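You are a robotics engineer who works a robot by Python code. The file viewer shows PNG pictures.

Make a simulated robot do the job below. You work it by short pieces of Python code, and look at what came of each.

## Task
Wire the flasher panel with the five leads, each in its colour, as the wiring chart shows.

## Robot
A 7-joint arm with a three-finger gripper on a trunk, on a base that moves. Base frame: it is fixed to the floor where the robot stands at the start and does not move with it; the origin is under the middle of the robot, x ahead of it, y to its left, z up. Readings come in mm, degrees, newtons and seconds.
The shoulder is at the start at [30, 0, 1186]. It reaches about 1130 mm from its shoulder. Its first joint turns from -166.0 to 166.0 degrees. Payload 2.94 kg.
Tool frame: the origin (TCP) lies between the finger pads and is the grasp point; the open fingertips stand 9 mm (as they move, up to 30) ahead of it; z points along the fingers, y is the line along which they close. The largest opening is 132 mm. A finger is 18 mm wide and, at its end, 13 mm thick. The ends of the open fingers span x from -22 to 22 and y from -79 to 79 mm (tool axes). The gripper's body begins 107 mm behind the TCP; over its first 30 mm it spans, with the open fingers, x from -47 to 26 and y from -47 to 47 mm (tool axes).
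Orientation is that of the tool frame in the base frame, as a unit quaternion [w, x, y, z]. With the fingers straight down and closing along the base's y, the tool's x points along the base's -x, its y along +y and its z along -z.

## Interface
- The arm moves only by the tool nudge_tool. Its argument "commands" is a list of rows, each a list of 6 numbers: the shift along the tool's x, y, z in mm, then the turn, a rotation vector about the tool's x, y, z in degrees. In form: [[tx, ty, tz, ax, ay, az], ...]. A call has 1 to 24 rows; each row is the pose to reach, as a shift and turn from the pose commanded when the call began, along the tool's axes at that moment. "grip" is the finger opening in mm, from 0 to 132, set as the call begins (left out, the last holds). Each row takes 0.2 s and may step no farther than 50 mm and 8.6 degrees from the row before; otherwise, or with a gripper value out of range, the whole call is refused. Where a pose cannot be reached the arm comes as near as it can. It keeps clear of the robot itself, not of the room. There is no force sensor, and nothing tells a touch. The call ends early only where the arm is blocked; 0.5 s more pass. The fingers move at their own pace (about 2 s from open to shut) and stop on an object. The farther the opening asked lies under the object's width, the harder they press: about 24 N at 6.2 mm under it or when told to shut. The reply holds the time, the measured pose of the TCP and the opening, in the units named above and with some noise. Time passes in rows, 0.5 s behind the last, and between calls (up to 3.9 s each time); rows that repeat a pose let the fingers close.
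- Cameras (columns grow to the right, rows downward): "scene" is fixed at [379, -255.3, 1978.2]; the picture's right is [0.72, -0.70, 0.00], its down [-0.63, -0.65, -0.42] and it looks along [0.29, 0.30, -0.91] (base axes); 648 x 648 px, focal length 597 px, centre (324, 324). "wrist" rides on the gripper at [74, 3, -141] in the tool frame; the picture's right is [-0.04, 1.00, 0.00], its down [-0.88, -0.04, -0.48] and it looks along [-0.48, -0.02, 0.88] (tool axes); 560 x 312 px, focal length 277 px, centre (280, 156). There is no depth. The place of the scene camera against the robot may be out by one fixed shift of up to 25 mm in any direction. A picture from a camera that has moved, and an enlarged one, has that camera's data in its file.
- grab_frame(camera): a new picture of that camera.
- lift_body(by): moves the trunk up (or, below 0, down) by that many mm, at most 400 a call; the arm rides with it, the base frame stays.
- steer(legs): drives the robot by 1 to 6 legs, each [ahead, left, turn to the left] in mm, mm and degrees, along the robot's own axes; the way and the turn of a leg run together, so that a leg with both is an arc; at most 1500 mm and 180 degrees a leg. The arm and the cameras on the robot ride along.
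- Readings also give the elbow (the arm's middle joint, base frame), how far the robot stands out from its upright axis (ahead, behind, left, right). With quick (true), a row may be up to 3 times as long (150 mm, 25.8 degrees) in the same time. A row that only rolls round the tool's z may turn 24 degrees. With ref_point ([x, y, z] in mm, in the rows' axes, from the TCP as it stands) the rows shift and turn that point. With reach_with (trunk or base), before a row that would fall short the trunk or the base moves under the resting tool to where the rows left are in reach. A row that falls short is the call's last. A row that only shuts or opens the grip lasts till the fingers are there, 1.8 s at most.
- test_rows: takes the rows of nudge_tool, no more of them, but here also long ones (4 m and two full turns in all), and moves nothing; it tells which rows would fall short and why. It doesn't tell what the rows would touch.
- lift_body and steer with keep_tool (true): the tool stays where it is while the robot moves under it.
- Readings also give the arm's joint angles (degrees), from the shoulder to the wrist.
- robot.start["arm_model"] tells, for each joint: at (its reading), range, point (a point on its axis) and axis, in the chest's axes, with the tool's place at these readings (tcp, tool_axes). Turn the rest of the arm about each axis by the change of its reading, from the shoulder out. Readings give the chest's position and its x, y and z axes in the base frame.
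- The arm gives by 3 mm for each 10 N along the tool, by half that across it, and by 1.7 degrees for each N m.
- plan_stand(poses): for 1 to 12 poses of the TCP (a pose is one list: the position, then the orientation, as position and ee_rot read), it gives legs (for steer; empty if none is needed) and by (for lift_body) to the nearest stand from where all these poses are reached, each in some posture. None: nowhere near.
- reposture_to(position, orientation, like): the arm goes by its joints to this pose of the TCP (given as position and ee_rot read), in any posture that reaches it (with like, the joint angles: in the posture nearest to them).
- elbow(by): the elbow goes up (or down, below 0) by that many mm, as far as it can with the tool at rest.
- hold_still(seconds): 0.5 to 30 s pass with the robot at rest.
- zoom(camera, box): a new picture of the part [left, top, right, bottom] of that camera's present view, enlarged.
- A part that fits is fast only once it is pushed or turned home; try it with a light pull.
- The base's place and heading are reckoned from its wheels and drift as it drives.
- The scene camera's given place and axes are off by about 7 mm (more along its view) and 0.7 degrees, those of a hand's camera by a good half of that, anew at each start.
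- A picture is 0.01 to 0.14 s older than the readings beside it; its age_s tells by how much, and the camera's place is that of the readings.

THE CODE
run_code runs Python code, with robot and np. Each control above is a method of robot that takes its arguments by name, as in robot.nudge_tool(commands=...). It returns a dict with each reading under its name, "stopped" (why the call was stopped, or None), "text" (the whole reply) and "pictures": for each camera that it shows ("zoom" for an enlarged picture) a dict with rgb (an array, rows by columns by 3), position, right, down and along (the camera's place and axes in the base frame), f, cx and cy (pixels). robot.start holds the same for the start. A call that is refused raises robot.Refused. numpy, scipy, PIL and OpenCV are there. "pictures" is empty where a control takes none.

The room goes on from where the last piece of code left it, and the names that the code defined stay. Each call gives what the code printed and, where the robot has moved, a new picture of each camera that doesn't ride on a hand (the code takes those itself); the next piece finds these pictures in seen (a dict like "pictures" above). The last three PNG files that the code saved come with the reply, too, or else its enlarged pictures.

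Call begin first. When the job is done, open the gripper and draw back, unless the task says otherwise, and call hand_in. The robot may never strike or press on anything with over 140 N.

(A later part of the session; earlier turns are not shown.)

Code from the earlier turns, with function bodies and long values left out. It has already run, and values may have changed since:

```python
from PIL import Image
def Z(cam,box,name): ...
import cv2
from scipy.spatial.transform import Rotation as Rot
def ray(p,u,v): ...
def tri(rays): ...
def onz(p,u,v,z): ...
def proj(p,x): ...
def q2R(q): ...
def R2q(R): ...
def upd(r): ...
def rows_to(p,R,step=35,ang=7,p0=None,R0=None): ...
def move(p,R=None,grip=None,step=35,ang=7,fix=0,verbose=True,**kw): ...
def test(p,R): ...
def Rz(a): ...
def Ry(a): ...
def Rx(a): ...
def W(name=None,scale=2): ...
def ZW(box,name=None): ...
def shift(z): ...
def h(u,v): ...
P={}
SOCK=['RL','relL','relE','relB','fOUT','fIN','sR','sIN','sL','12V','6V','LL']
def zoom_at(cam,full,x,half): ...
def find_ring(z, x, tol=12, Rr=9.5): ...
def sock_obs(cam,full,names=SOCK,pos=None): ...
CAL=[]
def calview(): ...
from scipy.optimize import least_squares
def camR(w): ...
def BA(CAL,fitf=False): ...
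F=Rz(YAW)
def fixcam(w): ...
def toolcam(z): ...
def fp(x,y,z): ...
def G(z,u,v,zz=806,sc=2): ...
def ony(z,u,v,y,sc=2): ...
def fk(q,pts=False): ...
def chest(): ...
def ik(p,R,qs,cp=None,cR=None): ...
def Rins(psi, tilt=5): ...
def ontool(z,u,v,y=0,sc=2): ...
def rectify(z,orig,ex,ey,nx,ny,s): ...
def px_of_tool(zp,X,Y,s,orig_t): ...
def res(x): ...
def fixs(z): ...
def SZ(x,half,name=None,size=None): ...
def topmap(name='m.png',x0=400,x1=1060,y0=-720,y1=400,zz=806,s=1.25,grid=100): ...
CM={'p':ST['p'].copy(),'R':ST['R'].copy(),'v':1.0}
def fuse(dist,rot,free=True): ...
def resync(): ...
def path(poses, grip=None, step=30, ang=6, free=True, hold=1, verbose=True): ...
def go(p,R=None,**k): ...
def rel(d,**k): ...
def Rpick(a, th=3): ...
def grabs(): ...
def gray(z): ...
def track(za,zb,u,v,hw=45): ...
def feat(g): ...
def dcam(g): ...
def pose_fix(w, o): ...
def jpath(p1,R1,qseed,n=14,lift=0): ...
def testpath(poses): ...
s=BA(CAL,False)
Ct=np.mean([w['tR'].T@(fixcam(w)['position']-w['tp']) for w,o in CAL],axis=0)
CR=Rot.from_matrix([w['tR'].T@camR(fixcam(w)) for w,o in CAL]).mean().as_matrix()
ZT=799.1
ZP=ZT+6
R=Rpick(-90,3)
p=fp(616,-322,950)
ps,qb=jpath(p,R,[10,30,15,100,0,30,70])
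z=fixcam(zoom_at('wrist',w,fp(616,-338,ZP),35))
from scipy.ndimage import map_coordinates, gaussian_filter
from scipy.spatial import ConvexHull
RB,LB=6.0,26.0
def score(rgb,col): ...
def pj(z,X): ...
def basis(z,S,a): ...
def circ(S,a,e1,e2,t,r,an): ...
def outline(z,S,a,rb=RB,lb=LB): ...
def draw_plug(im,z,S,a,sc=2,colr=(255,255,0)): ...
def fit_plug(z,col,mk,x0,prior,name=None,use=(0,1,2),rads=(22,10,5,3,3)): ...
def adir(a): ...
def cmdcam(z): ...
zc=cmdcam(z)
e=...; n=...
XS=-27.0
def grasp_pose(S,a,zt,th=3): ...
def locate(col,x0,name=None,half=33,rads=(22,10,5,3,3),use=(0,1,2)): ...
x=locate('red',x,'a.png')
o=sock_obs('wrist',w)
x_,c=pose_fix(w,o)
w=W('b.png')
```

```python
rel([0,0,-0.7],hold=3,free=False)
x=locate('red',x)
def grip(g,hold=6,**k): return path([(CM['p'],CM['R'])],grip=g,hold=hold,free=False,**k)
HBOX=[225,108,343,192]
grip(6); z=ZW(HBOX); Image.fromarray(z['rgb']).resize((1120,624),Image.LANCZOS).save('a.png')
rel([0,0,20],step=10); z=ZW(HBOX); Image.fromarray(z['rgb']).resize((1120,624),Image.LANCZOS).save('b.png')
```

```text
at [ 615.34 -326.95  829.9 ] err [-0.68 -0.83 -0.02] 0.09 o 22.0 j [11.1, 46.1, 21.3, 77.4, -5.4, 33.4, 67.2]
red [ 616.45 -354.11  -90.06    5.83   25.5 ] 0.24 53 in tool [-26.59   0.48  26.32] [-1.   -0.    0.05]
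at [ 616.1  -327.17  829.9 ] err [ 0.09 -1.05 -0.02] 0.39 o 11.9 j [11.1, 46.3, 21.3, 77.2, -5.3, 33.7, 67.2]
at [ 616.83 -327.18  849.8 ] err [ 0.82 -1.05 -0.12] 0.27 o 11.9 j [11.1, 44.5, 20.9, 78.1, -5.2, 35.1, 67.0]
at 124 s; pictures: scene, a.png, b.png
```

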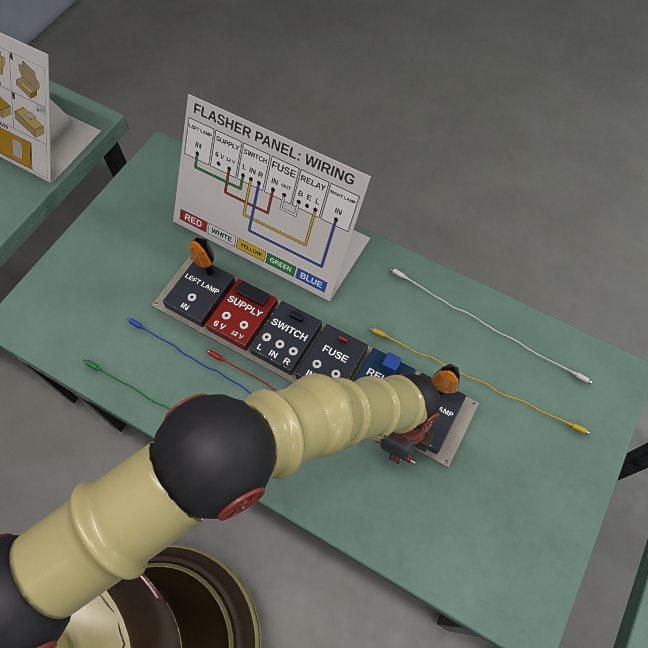

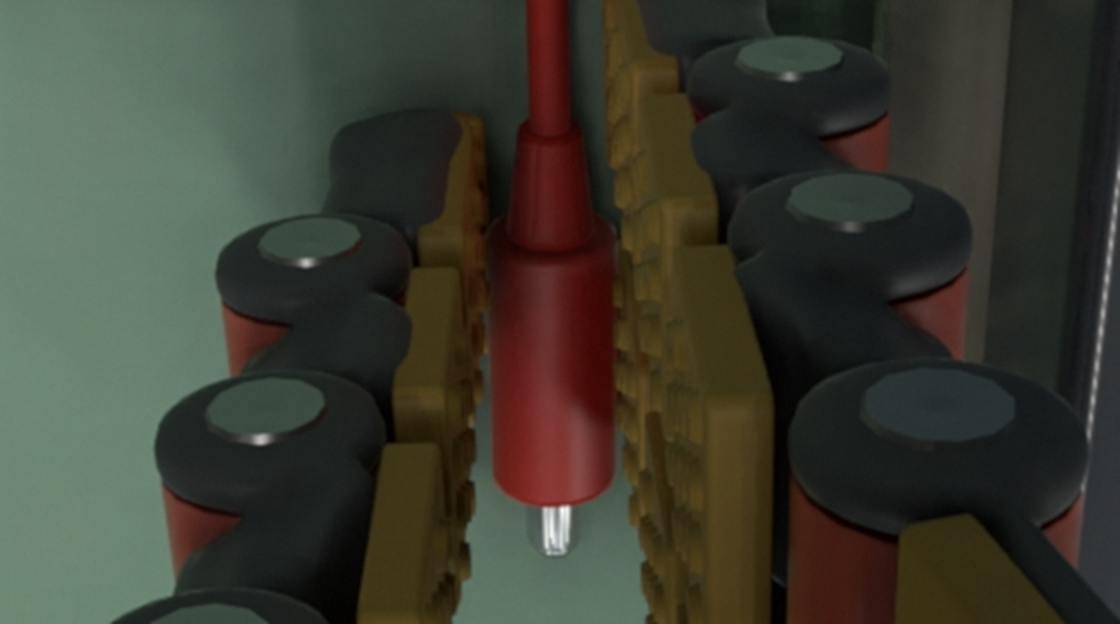

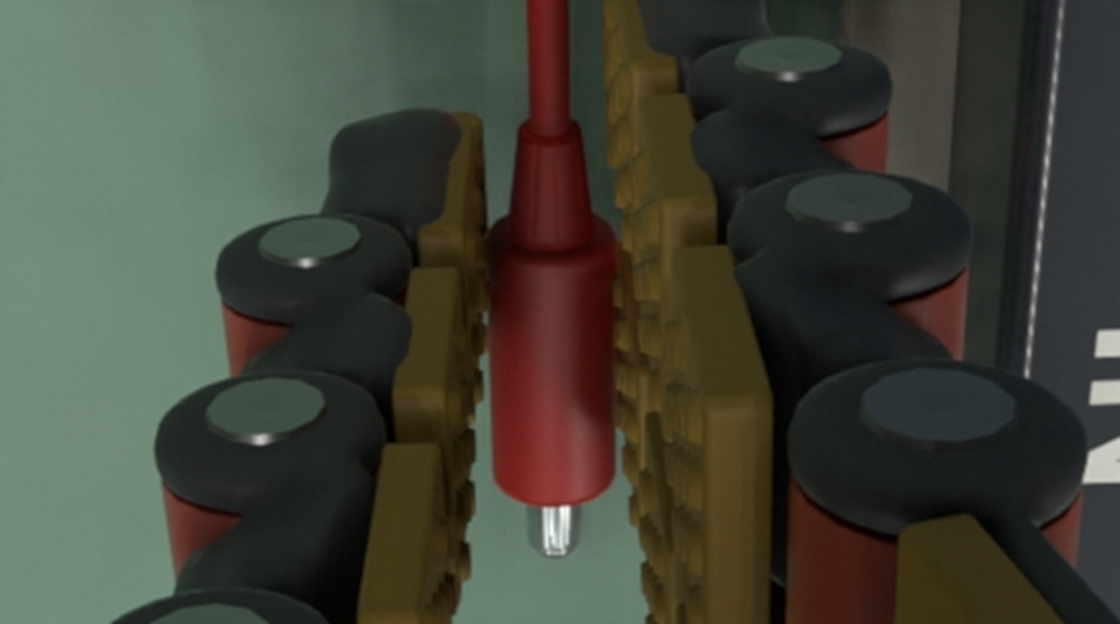

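```python
def hmk(x): return (np.array(x[:3]),np.array([-np.cos(np.radians(x[4]))*np.cos(np.radians(x[3])),np.sin(np.radians(x[3])),np.sin(np.radians(x[4]))]),x[5],x[6])
def inhand(col,x0=None,name=None,use=(0,1,2),pr=(5,3,.3,5,.3,.15,.3)):
    z=toolcam(ZW(HBOX)); x0=np.array([-26.7,0,26.3,0,3,5.85,25.5]) if x0 is None else x0
    x,e,n=fit_plug(z,col,hmk,x0,np.array(pr),name,rads=(9,5,3,3),use=use); print('in hand',x,round(e,2),n); return x
H0=inhand('red')
rel([-10,50,70])
R=Rins(25,3); p=P['fIN']+[0,0,90]-R[:,2]*26
ps,qb=jpath(p,R,[0,50,15,110,125,80,0],lift=20); print(qb); print(testpath(ps))
path(ps,step=20,ang=4)
H=inhand('red',H0,'a.png'); w=W('b.png')
```

```text
in hand [-28.07  -0.74  26.28  -2.25   2.95   5.62  25.81] 0.35 53
at [ 605.86 -277.94  920.7 ] err [-0.35 -1.57  0.81] 0.12 o 11.9 j [7.7, 34.4, 21.3, 85.6, -4.8, 37.2, 70.0]
[ 12.46  58.53  15.   107.1  126.33  87.52  -0.6 ]
every row is in reach
at [ 671.39 -114.03  925.3 ] err [ 0.31 -0.97 -0.84] 0.35 o 11.9 j [12.7, 44.9, 39.5, 92.0, 125.6, 85.0, 3.0]
in hand [-27.83  -0.67  26.31  -1.91   2.93   5.61  25.61] 0.27 53
at 136 s; pictures: scene, a.png, b.png
```

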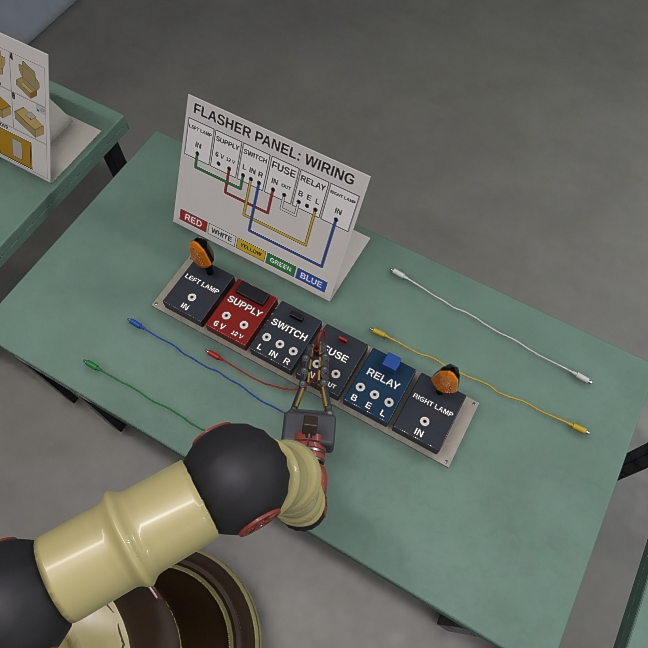

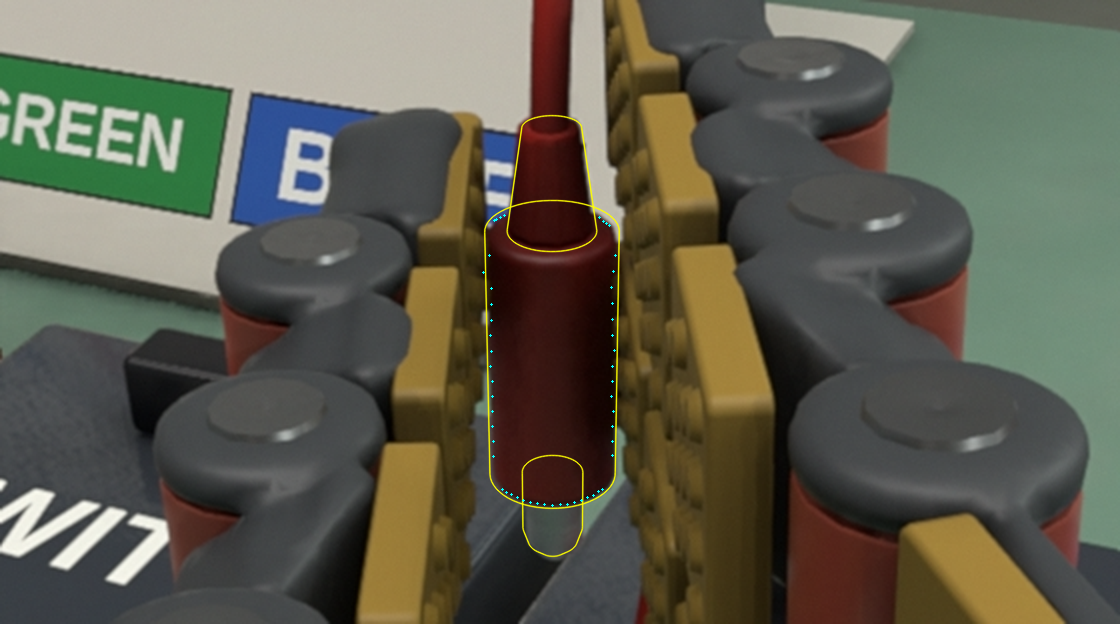

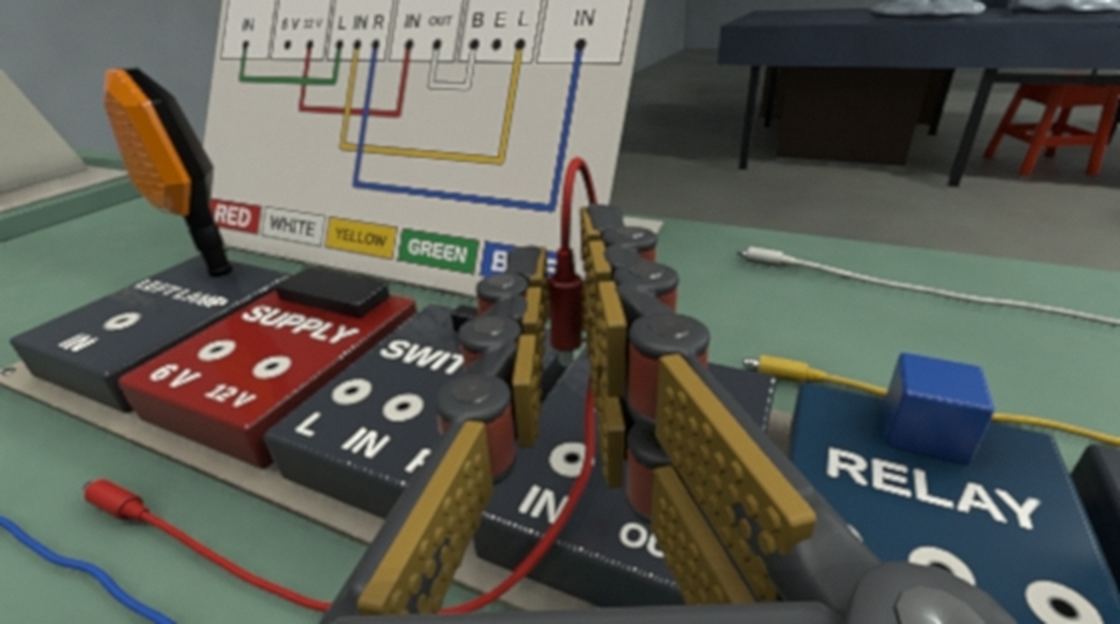

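```python
z=SZ(fp(660,-80,880),70,'a.png',900)
z=ZW([170,60,400,312]); Image.fromarray(z['rgb']).resize((1120,624),Image.LANCZOS).save('b.png')
```

```text
at 136 s; pictures: a.png, b.png
```

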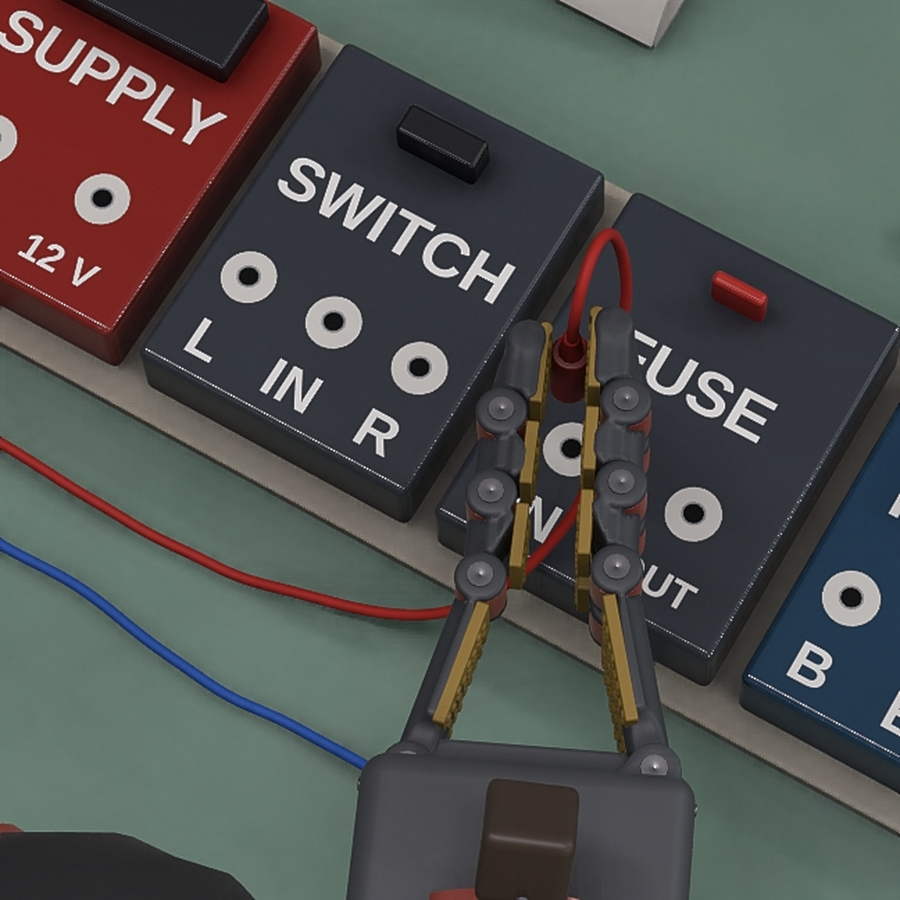

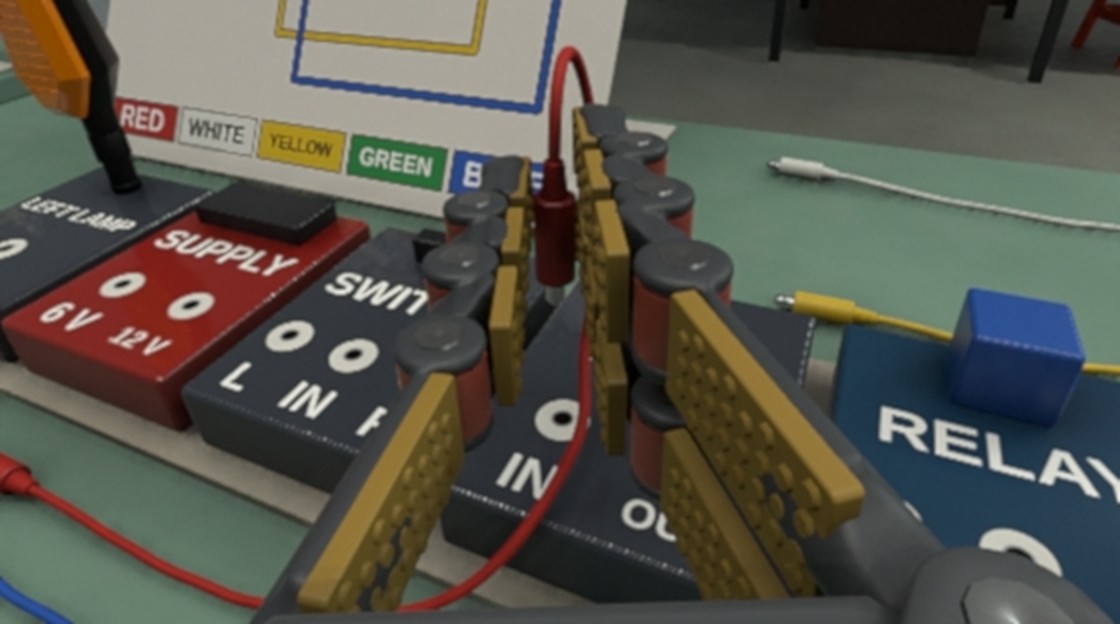

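```python
rel([-10,70,20],step=15)
z=SZ(fp(660,-50,880),80,'a.png',800)
rel([5,0,-55],step=12)
z=SZ(fp(660,-50,880),80,'b.png',800); w=W('c.png')
```

```text
at [660.98 -42.47 944.1 ] err [-0.28  1.16 -1.55] 0.14 o 11.9 j [4.7, 39.9, 42.2, 97.9, 133.8, 87.1, 0.0]
at [665.15 -43.16 889.6 ] err [-0.99 -0.01 -0.41] 0.18 o 11.9 j [4.6, 47.5, 42.9, 91.3, 133.9, 88.3, -1.2]
at 141 s; pictures: scene, a.png, b.png, c.png
```

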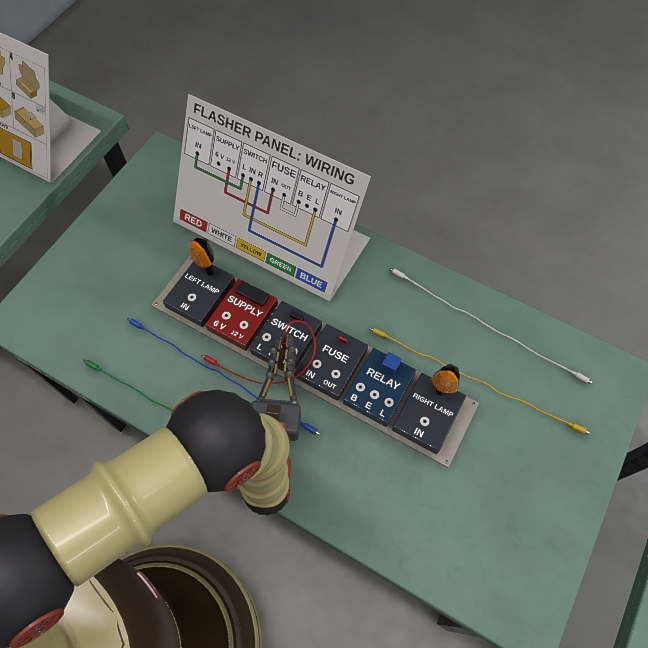

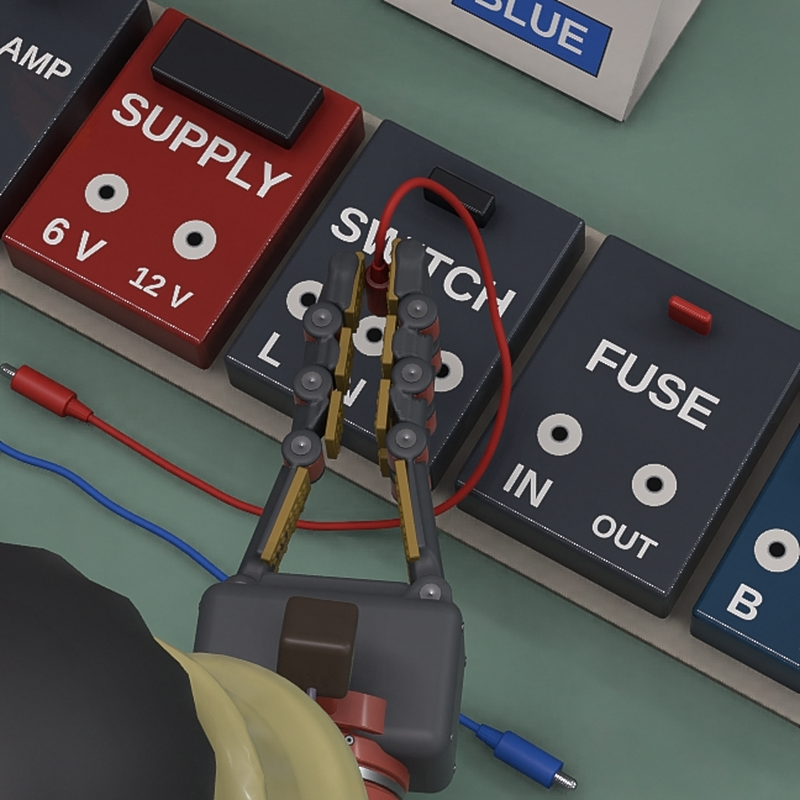

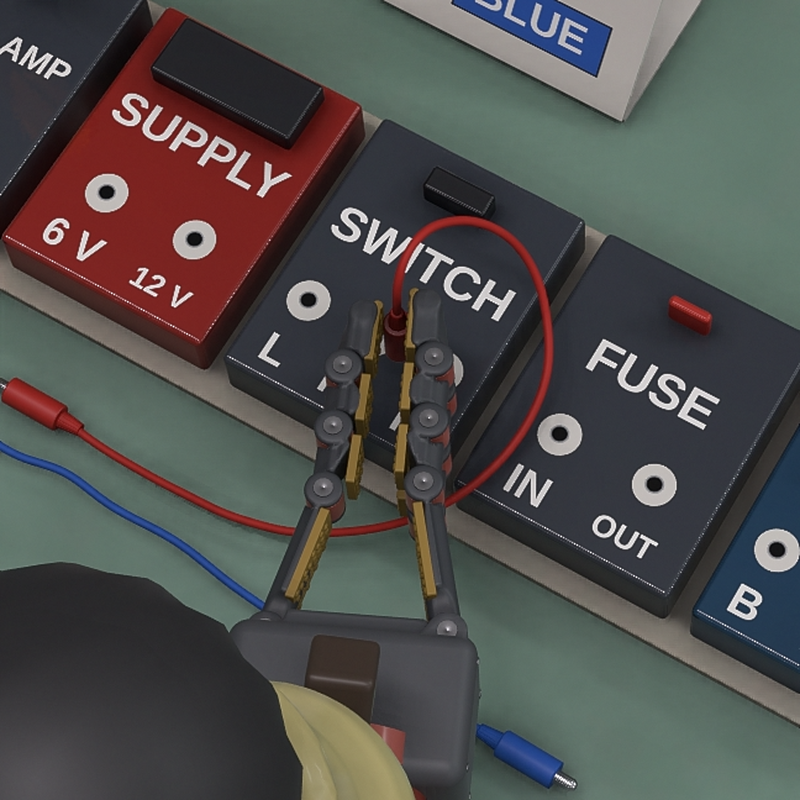

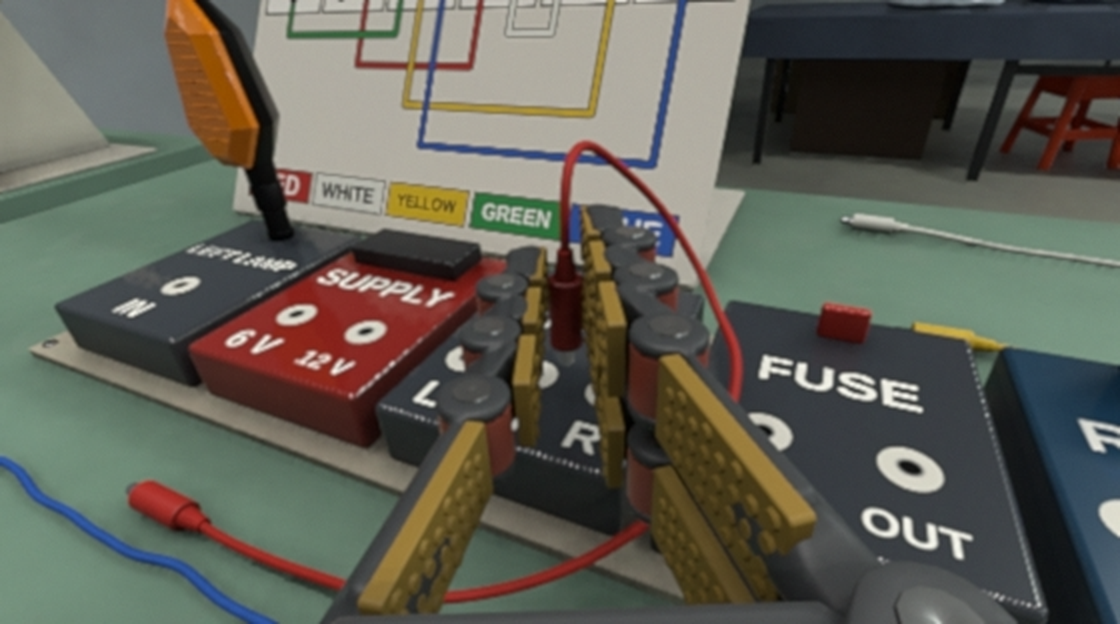

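```python
rel([0,0,30],step=15)
rel([5,-170,0],step=15)
z=SZ(fp(660,-80,880),110,'a.png',900); w=W('c.png')
```

```text
at [666.41 -44.57 919.1 ] err [ 0.59 -1.42 -0.78] 0.06 o 11.9 j [4.8, 43.4, 42.6, 94.4, 133.7, 87.3, -0.2]
at [ 670.25 -214.52  919.  ] err [-0.73 -0.98 -0.67] 0.16 o 11.9 j [22.7, 48.9, 36.7, 84.4, 115.0, 82.8, 9.1]
at 149 s; pictures: scene, a.png, c.png
```

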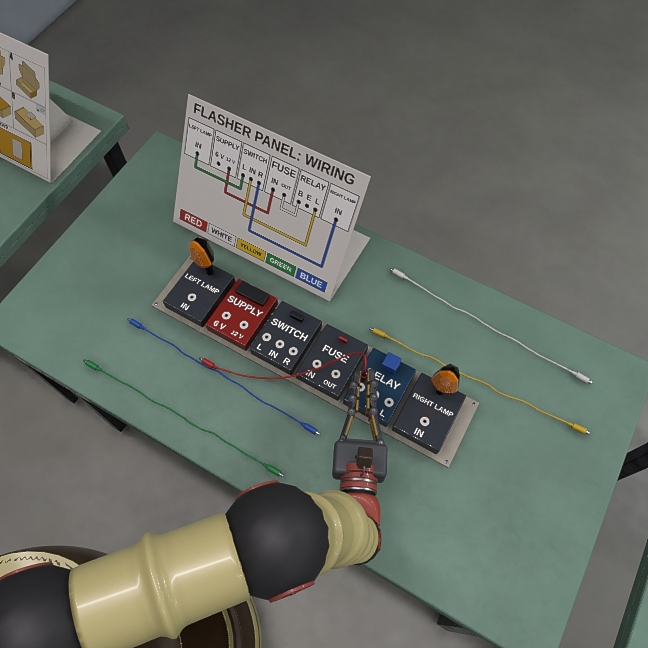

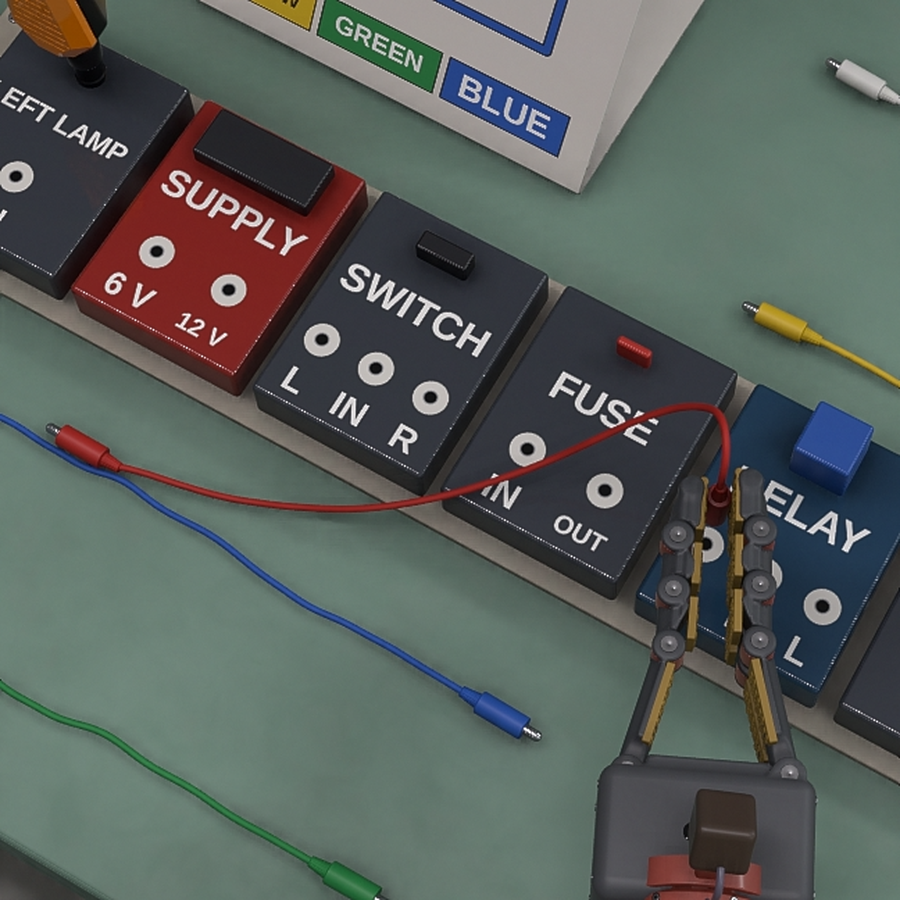

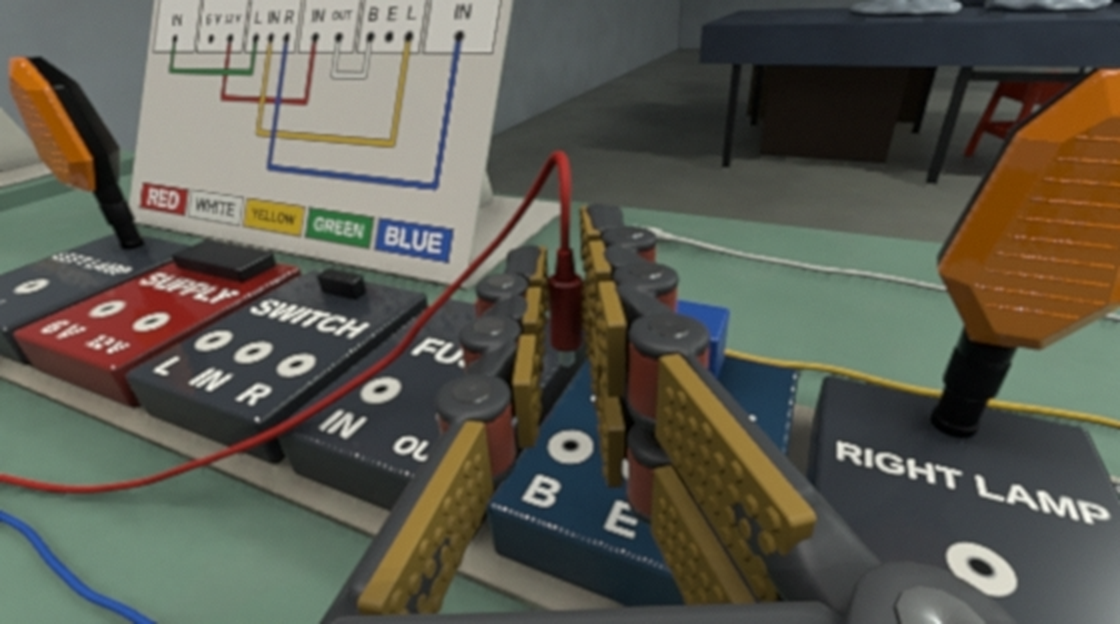

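```python
def pin_tool(H,t=9.3):
    S,a,_,_=hmk(H); return S+a*t
def over(k,H,R,hgt):  # pin tip hgt above the socket face
    return P[k]+np.array([0,0,hgt])-R@pin_tool(H)
def Rfor(psi,H):
    R=Rins(psi,3); a=R@hmk(H)[1]; ax=np.cross(a,[0,0,-1.]); return Rot.from_rotvec(ax).as_matrix()@R
H=inhand('red',H0); H[3]=-1.5
R=Rfor(25,H)
rel([0,10,-35],step=12)
go(over('fIN',H,R,8),R,step=12)
z=SZ(fp(660,-60,860),90,'a.png',900); w=W('b.png'); H=inhand('red',H0,'c.png')
```

```text
in hand [-27.84  -0.73  26.3   -2.29   2.91   5.6   25.68] 0.26 53
at [ 669.3  -204.55  885.7 ] err [-1.36 -0.59  1.32] 0.15 o 11.9 j [21.8, 52.8, 37.4, 81.7, 116.1, 83.5, 7.3]
at [ 674.08 -110.86  882.1 ] err [2.01 1.7  0.87] 0.24 o 11.9 j [12.2, 50.2, 41.6, 86.0, 126.4, 86.2, 0.1]
in hand [-27.85  -0.75  26.29  -2.23   2.93   5.59  25.81] 0.26 53
at 152 s; pictures: scene, a.png, b.png, c.png
```

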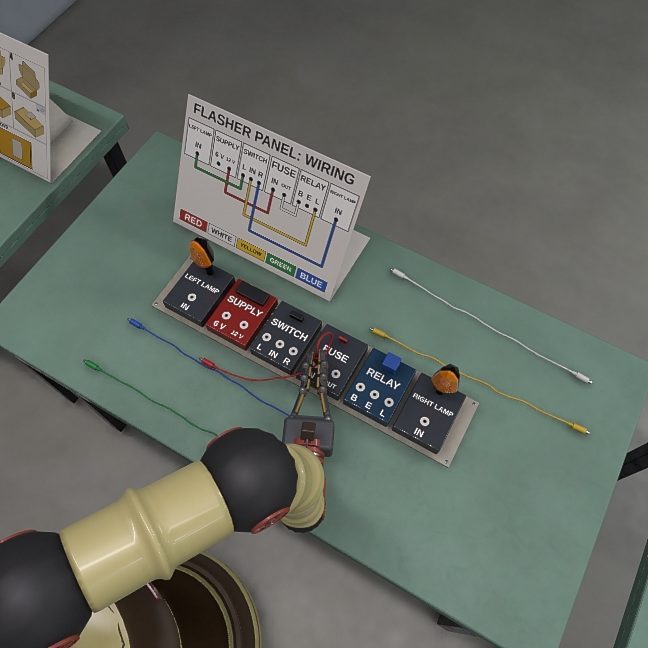

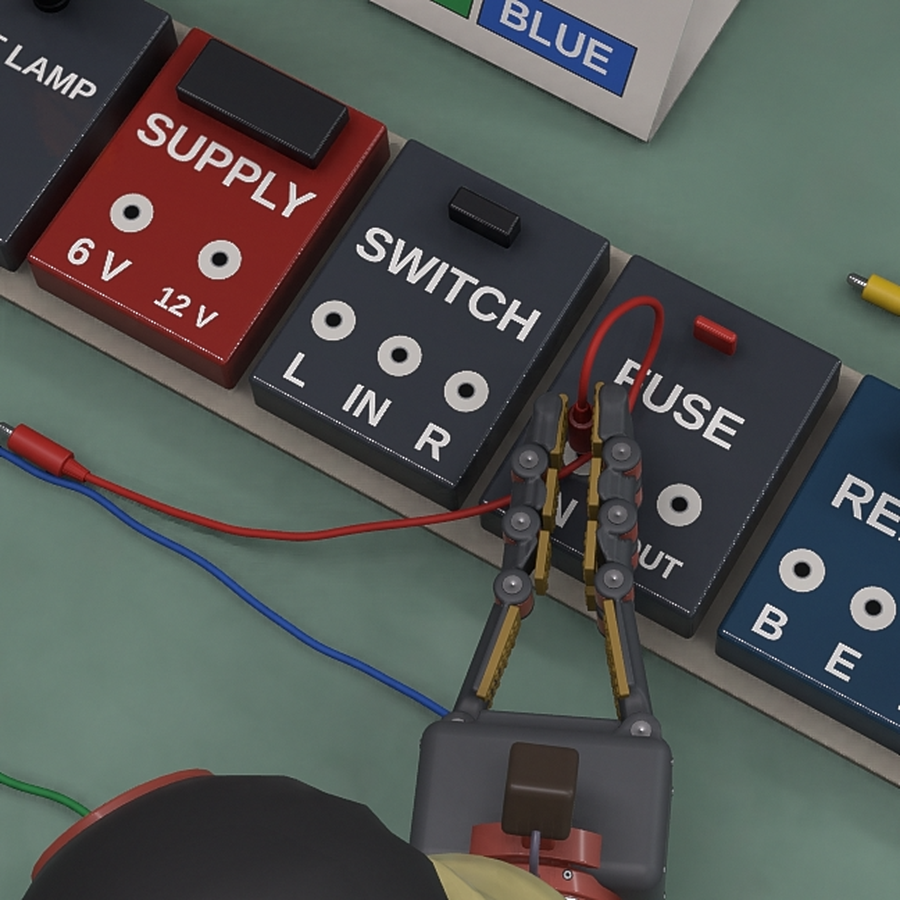

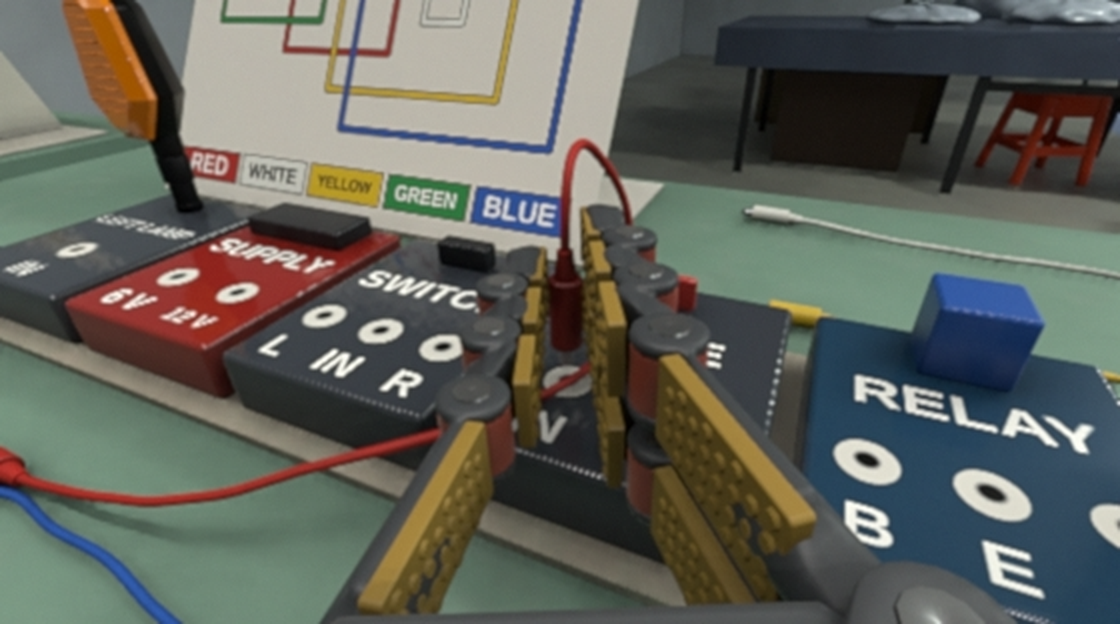

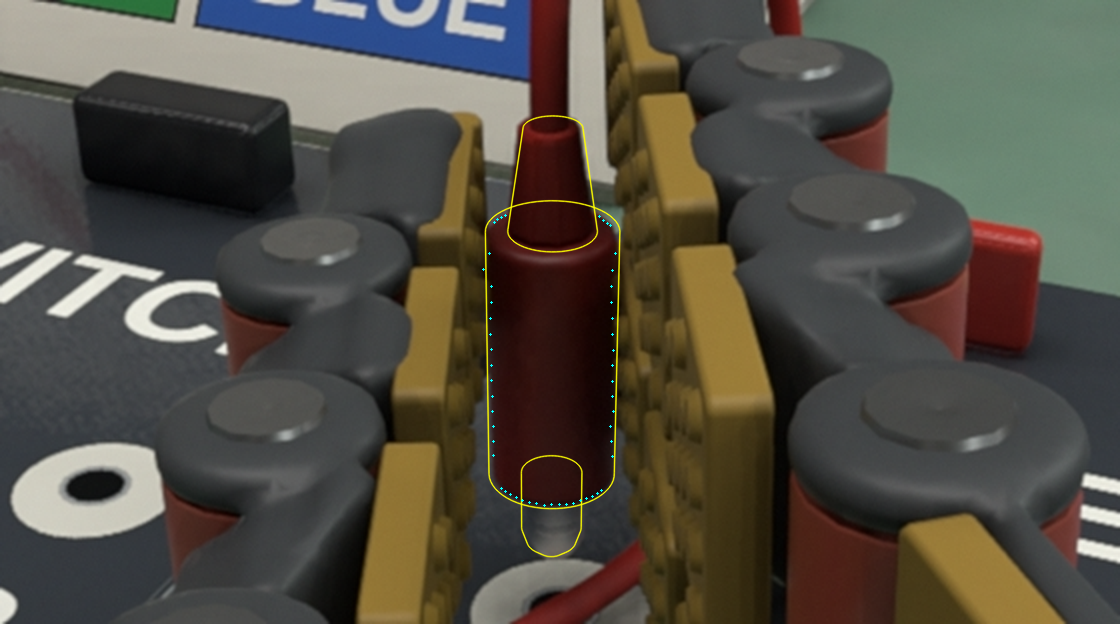

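```python
n_=F@np.array([0.57,0.82,0])
go(over('fIN',H,R,8)-n_*22,R,step=10)
go(over('fIN',H,R,2)-n_*22,R,step=10)
w=W('a.png')
go(over('fIN',H,R,2)+n_*25,R,step=6)
w=W('b.png')
go(over('fIN',H,R,3),R,step=6,hold=3)
z=ZW([200,120,370,230]); Image.fromarray(z['rgb']).resize((1120,624),Image.LANCZOS).save('c.png')
```

```text
at [ 658.39 -131.49  881.3 ] err [-1.22 -0.77  0.07] 0.18 o 11.9 j [15.2, 50.1, 41.8, 86.1, 123.5, 86.4, 0.0]
at [ 658.75 -130.97  875.8 ] err [-0.86 -0.25  0.57] 0.26 o 11.9 j [15.1, 50.9, 41.8, 85.4, 123.6, 86.5, -0.1]
at [685.34 -92.57 873.8 ] err [-1.06 -0.39 -1.43] 0.19 o 11.9 j [9.3, 51.2, 41.7, 84.8, 129.4, 86.0, 0.2]
at [ 672.65 -112.94  878.4 ] err [ 0.5  -0.25  2.17] 0.23 o 11.9 j [12.4, 50.8, 41.9, 85.2, 126.2, 86.2, 0.1]
at 158 s; pictures: scene, a.png, b.png, c.png
```

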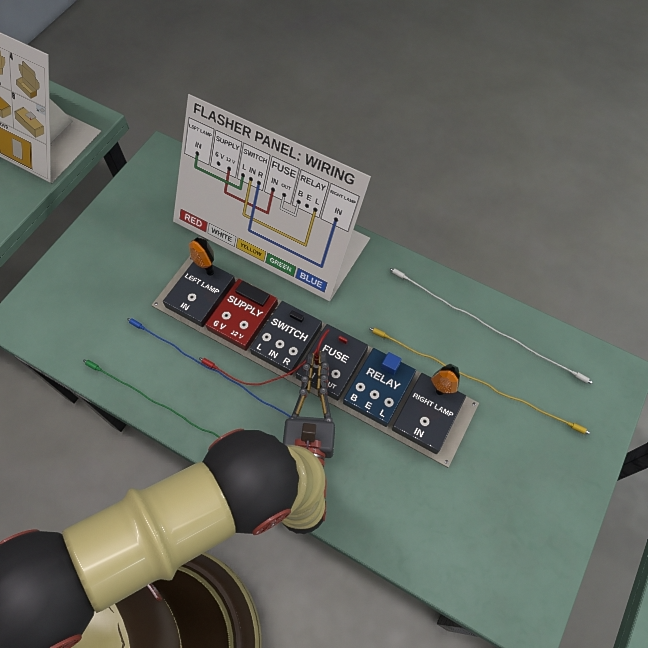

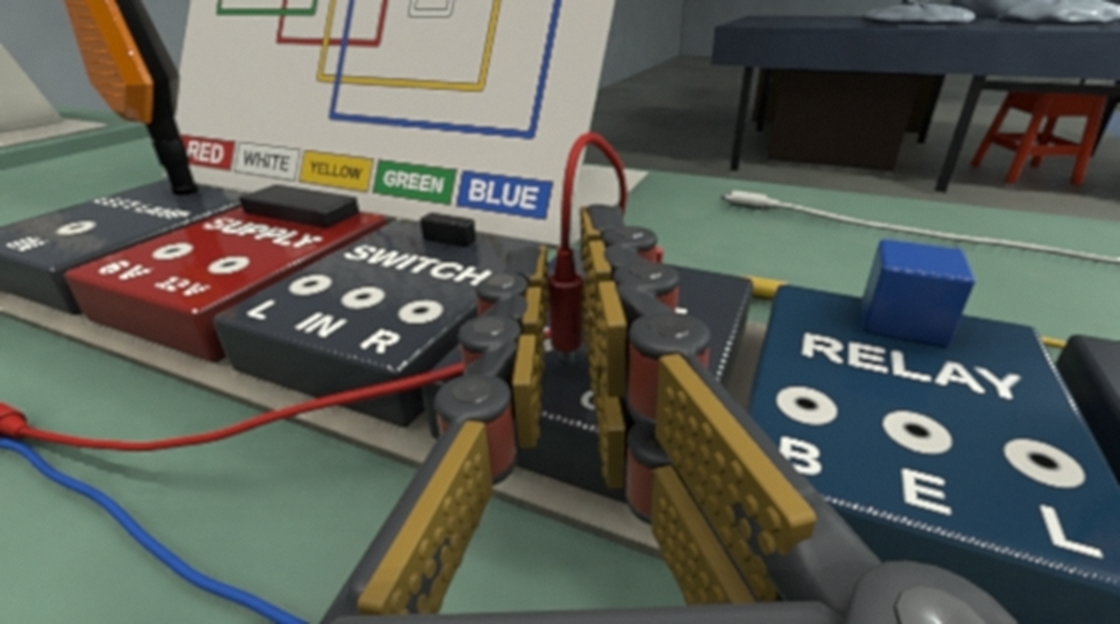

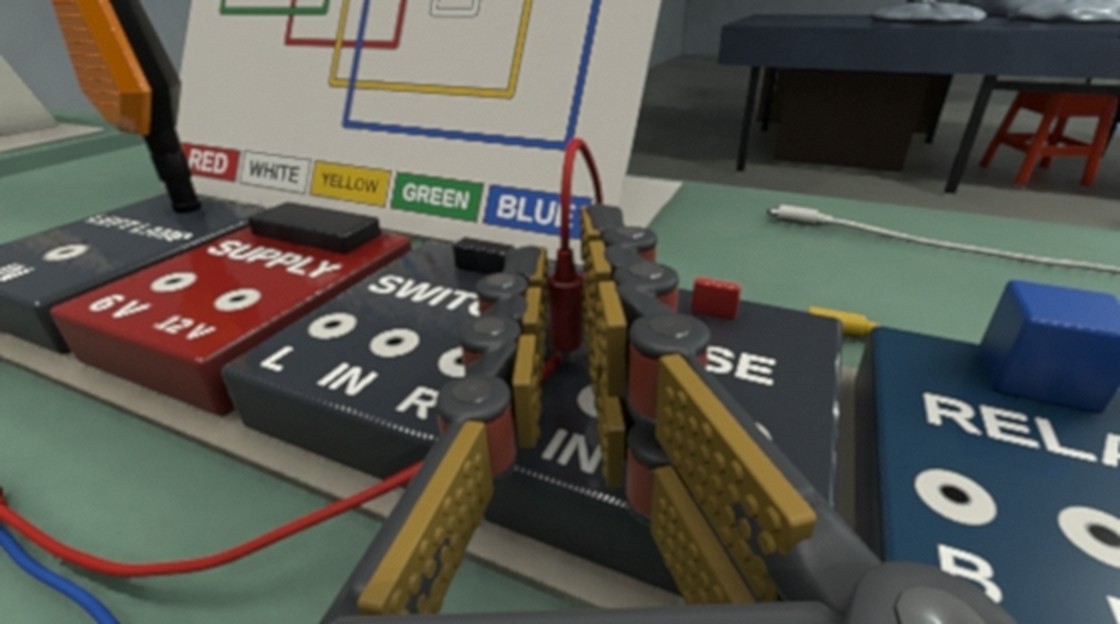

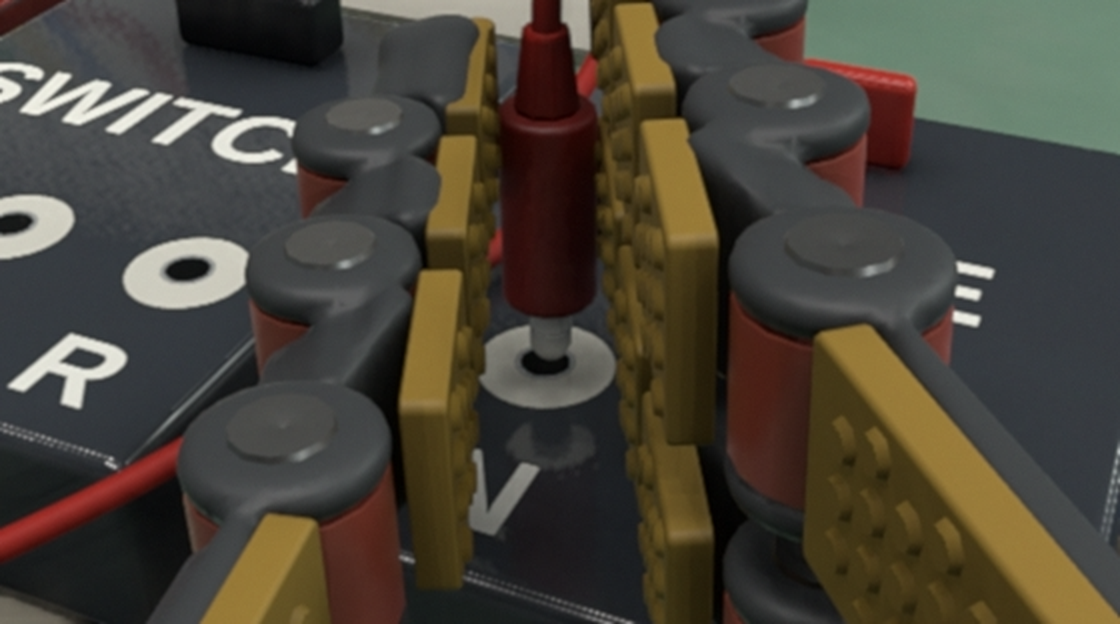

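```python
RR=9.0
def ring_edge(z,X,rads=(14,6,3,3),dbg=None):
    g=gaussian_filter(z['rgb'].astype(np.float32).min(2),0.8); an=np.linspace(0,2*np.pi,72,endpoint=False)
    C=np.c_[np.cos(an),np.sin(an),0*an]; p0=pj(z,X+RR*C); t=np.roll(p0,-1,0)-np.roll(p0,1,0); n=np.c_[t[:,1],-t[:,0]]; n/=np.linalg.norm(n,axis=1)[:,None]
    c=pj(z,X); n*=np.sign(((p0-c)*n).sum(1))[:,None]; d=np.zeros(2); H_,W_=g.shape
    # coarse search by summed edge strength
    best=-1e9
    for dx in range(-20,21,2):
        for dy in range(-20,21,2):
            a=p0+[dx,dy]-n*2-.5; b=a+n*4
            v=np.clip(map_coordinates(g,[a[:,1],a[:,0]],order=1,mode='nearest')-map_coordinates(g,[b[:,1],b[:,0]],order=1,mode='nearest'),0,60).sum()
            if v>best: best=v; d=np.array([dx,dy],float)
    for rad in (4,3,2):
        ts=np.arange(-rad-1,rad+1.01,0.25); q=(p0+d)[:,None,:]+n[:,None,:]*ts[None,:,None]-.5
        pr=map_coordinates(g,[q[...,1],q[...,0]],order=1,mode='nearest'); gg=pr[:,:-6]-pr[:,6:]; tt=(ts[:-6]+ts[6:])/2
        off=tt[gg.argmax(1)]+n@d; ok=gg.max(1)>max(8,0.35*np.percentile(gg.max(1),80))
        if ok.sum()<20: return None
        s=least_squares(lambda x:np.r_[(n[ok]@x[:2]+x[2]-off[ok])/0.3,x[2]/0.3],np.r_[d,0],loss='cauchy'); d=s.x[:2]
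    inl=np.abs(s.fun[:-1])<1.7
    if inl.sum()<30 or np.linalg.eigvalsh(n[ok][inl].T@n[ok][inl])[0]<3.5: return None
    return c+d,int(inl.sum())
def sock_obs2(w,names=None,maxd=330):
    out={}
    for k in (names or SOCK):
        if not 50<(P[k]-w['position'])@w['along']<maxd: continue
        u,v=proj(w,P[k])
        if not(15<u<545 and 12<v<295): continue
        z=dict(zoom_at('wrist',w,P[k],39)); 
        for f_ in ('position','right','down','along'): z[f_]=w[f_]
        b=ring_edge(z,P[k])
        if b: out[k]=((b[0]-[z['cx'],z['cy']])/z['f'],b[1])
    return out
def true_pose(verbose=True):
    w=fixcam(W()); c=cmdcam(w); w['position']=0.5*(w['position']+c['position'])
    o=sock_obs2(w); x,cst=pose_fix(w,o); Rc=Rot.from_rotvec(x[3:],degrees=True).as_matrix()@camR(w); R=Rc@CR.T
    p=w['position']+x[:3]-R@Ct
    if verbose: print({k:v[1] for k,v in o.items()},'cost',round(cst,1),'fix',x,'true-cmd',F.T@(p-CM['p']))
    return p,R,o
def pin_err(k,H):
    p,R,o=true_pose(); e=F.T@(p+R@pin_tool(H)-P[k]); print('pin - socket',e,'axis',F.T@R@hmk(H)[1]*57.3); return e
e=pin_err('fIN',H)
```

```text
{'relE': 63, 'relB': 67, 'fIN': 56, 'sR': 62, 'sIN': 72, 'sL': 72, '12V': 72, '6V': 72, 'LL': 72} cost 1.9 fix [-1.19 -1.1  -0.39  0.05  0.03 -0.06] true-cmd [-1.28 -0.86 -0.71]
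pin - socket [-1.09 -0.83  2.82] axis [ -0.14   0.76 -57.29]
at 158 s; pictures: 454_zoom.png, 455_zoom.png, 456_zoom.png
```

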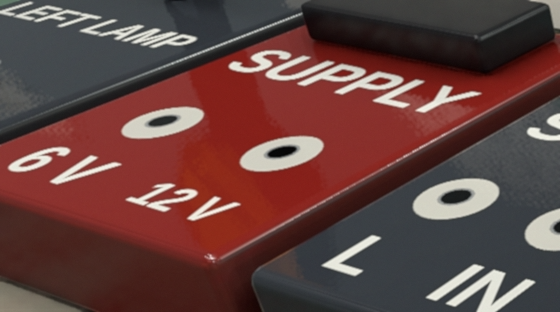

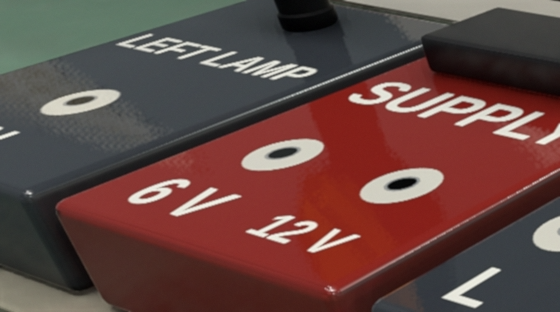

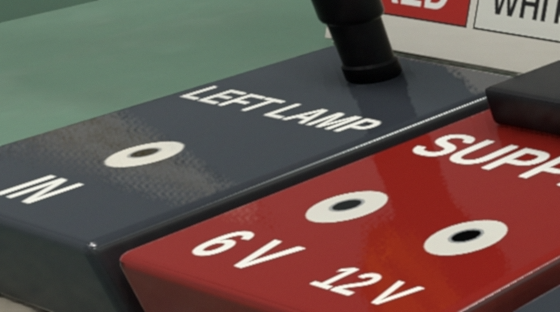

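```python
def truecam(z,p,R):
    z=dict(z); z['position']=p+R@Ct; z['right'],z['down'],z['along']=(R@CR).T; return z
def mirror_view(k,H,name,gain=2.5):
    p,R,o=true_pose(); z=truecam(ZW([231,160,337,219]),p,R)
    S,a,_,_=hmk(H); S=p+R@S; a=R@a; M=np.diag([1,1,-1.]); off=np.array([0,0,2*P[k][2]])
    im=np.clip(255*(z['rgb']/255.*gain)**0.9,0,255).astype(np.uint8); im=np.array(Image.fromarray(im).resize((1120,624),Image.LANCZOS)); raw=im.copy()
    draw_plug(im,z,S,a)
    an=np.linspace(0,2*np.pi,40); e1,e2=basis(z,S,a)
    for X in pj(z,circ(S,a,e1,e2,0,6,an)@M+off): cv2.circle(im,(int(X[0]*2),int(X[1]*2)),1,(0,255,255),-1)
    for X in pj(z,P[k]+9*np.c_[np.cos(an),np.sin(an),0*an]): cv2.circle(im,(int(X[0]*2),int(X[1]*2)),1,(255,0,255),-1)
    Image.fromarray(np.hstack([raw[:,340:780],im[:,340:780]])).save(name)
mirror_view('fIN',H,'a.png')
```

```text
{'relE': 57, 'relB': 66, 'fIN': 56, 'sR': 63, 'sIN': 72, 'sL': 72, '12V': 72, '6V': 72, 'LL': 72} cost 1.8 fix [-1.2  -1.1  -0.39  0.05  0.03 -0.06] true-cmd [-1.29 -0.85 -0.71]
at 158 s; pictures: a.png
```

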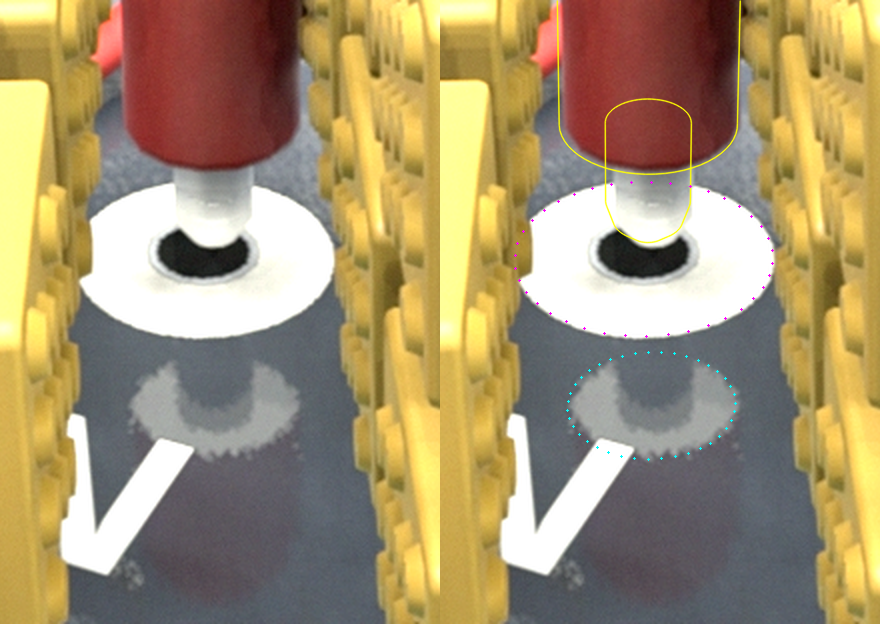

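```python
def snap(box=[215,118,353,195]):
    z=ZW(box); return z['rgb'][:,130:430]
def strip(ims,name,sc=1.3):
    im=np.hstack(ims); Image.fromarray(im).resize((int(im.shape[1]*sc),int(im.shape[0]*sc)),Image.LANCZOS).save(name)
H[1]+=0.3
rel([1.0,1.1,-1.5],free=False,hold=3,verbose=False); e=pin_err('fIN',H); ims=[snap()]
rel([-e[0]*0.7,-e[1]*0.7,-3.5],free=False,hold=3,verbose=False); e=pin_err('fIN',H); ims.append(snap())
rel([0,0,-3.5],free=False,hold=3,verbose=False); e=pin_err('fIN',H); ims.append(snap()); inhand('red',H0)
strip(ims,'a.png')
```

```text
{'relE': 59, 'relB': 68, 'fIN': 53, 'sR': 67, 'sIN': 72, 'sL': 72, '12V': 72, '6V': 72, 'LL': 72} cost 2.0 fix [-0.81 -1.5  -0.96 -0.03  0.02  0.03] true-cmd [-0.43 -1.16 -0.69]
pin - socket [ 0.94 -0.3   1.37] axis [ -0.08   0.76 -57.3 ]
{'relE': 70, 'relB': 71, 'fIN': 42, 'sR': 72, 'sIN': 72, 'sL': 72, '12V': 72, '6V': 72, 'LL': 72} cost 1.6 fix [-0.64  0.03  0.01 -0.09 -0.01 -0.09] true-cmd [-0.2  -0.41  0.08]
pin - socket [ 0.39  0.31 -1.52] axis [ -0.38   0.53 -57.3 ]
{'relE': 72, 'relB': 72, 'fIN': 36, 'sR': 71, 'sIN': 72, 'sL': 72, '12V': 72, '6V': 72, 'LL': 72} cost 1.7 fix [-0.92  0.22  0.87 -0.07 -0.02 -0.01] true-cmd [-0.45 -0.51  1.37]
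pin - socket [ 0.32  0.3  -3.6 ] axis [ -0.1    0.65 -57.3 ]
in hand [-27.77  -0.8   26.3   -2.28   2.97   5.55  25.72] 0.38 52
at 161 s; pictures: scene, a.png
```

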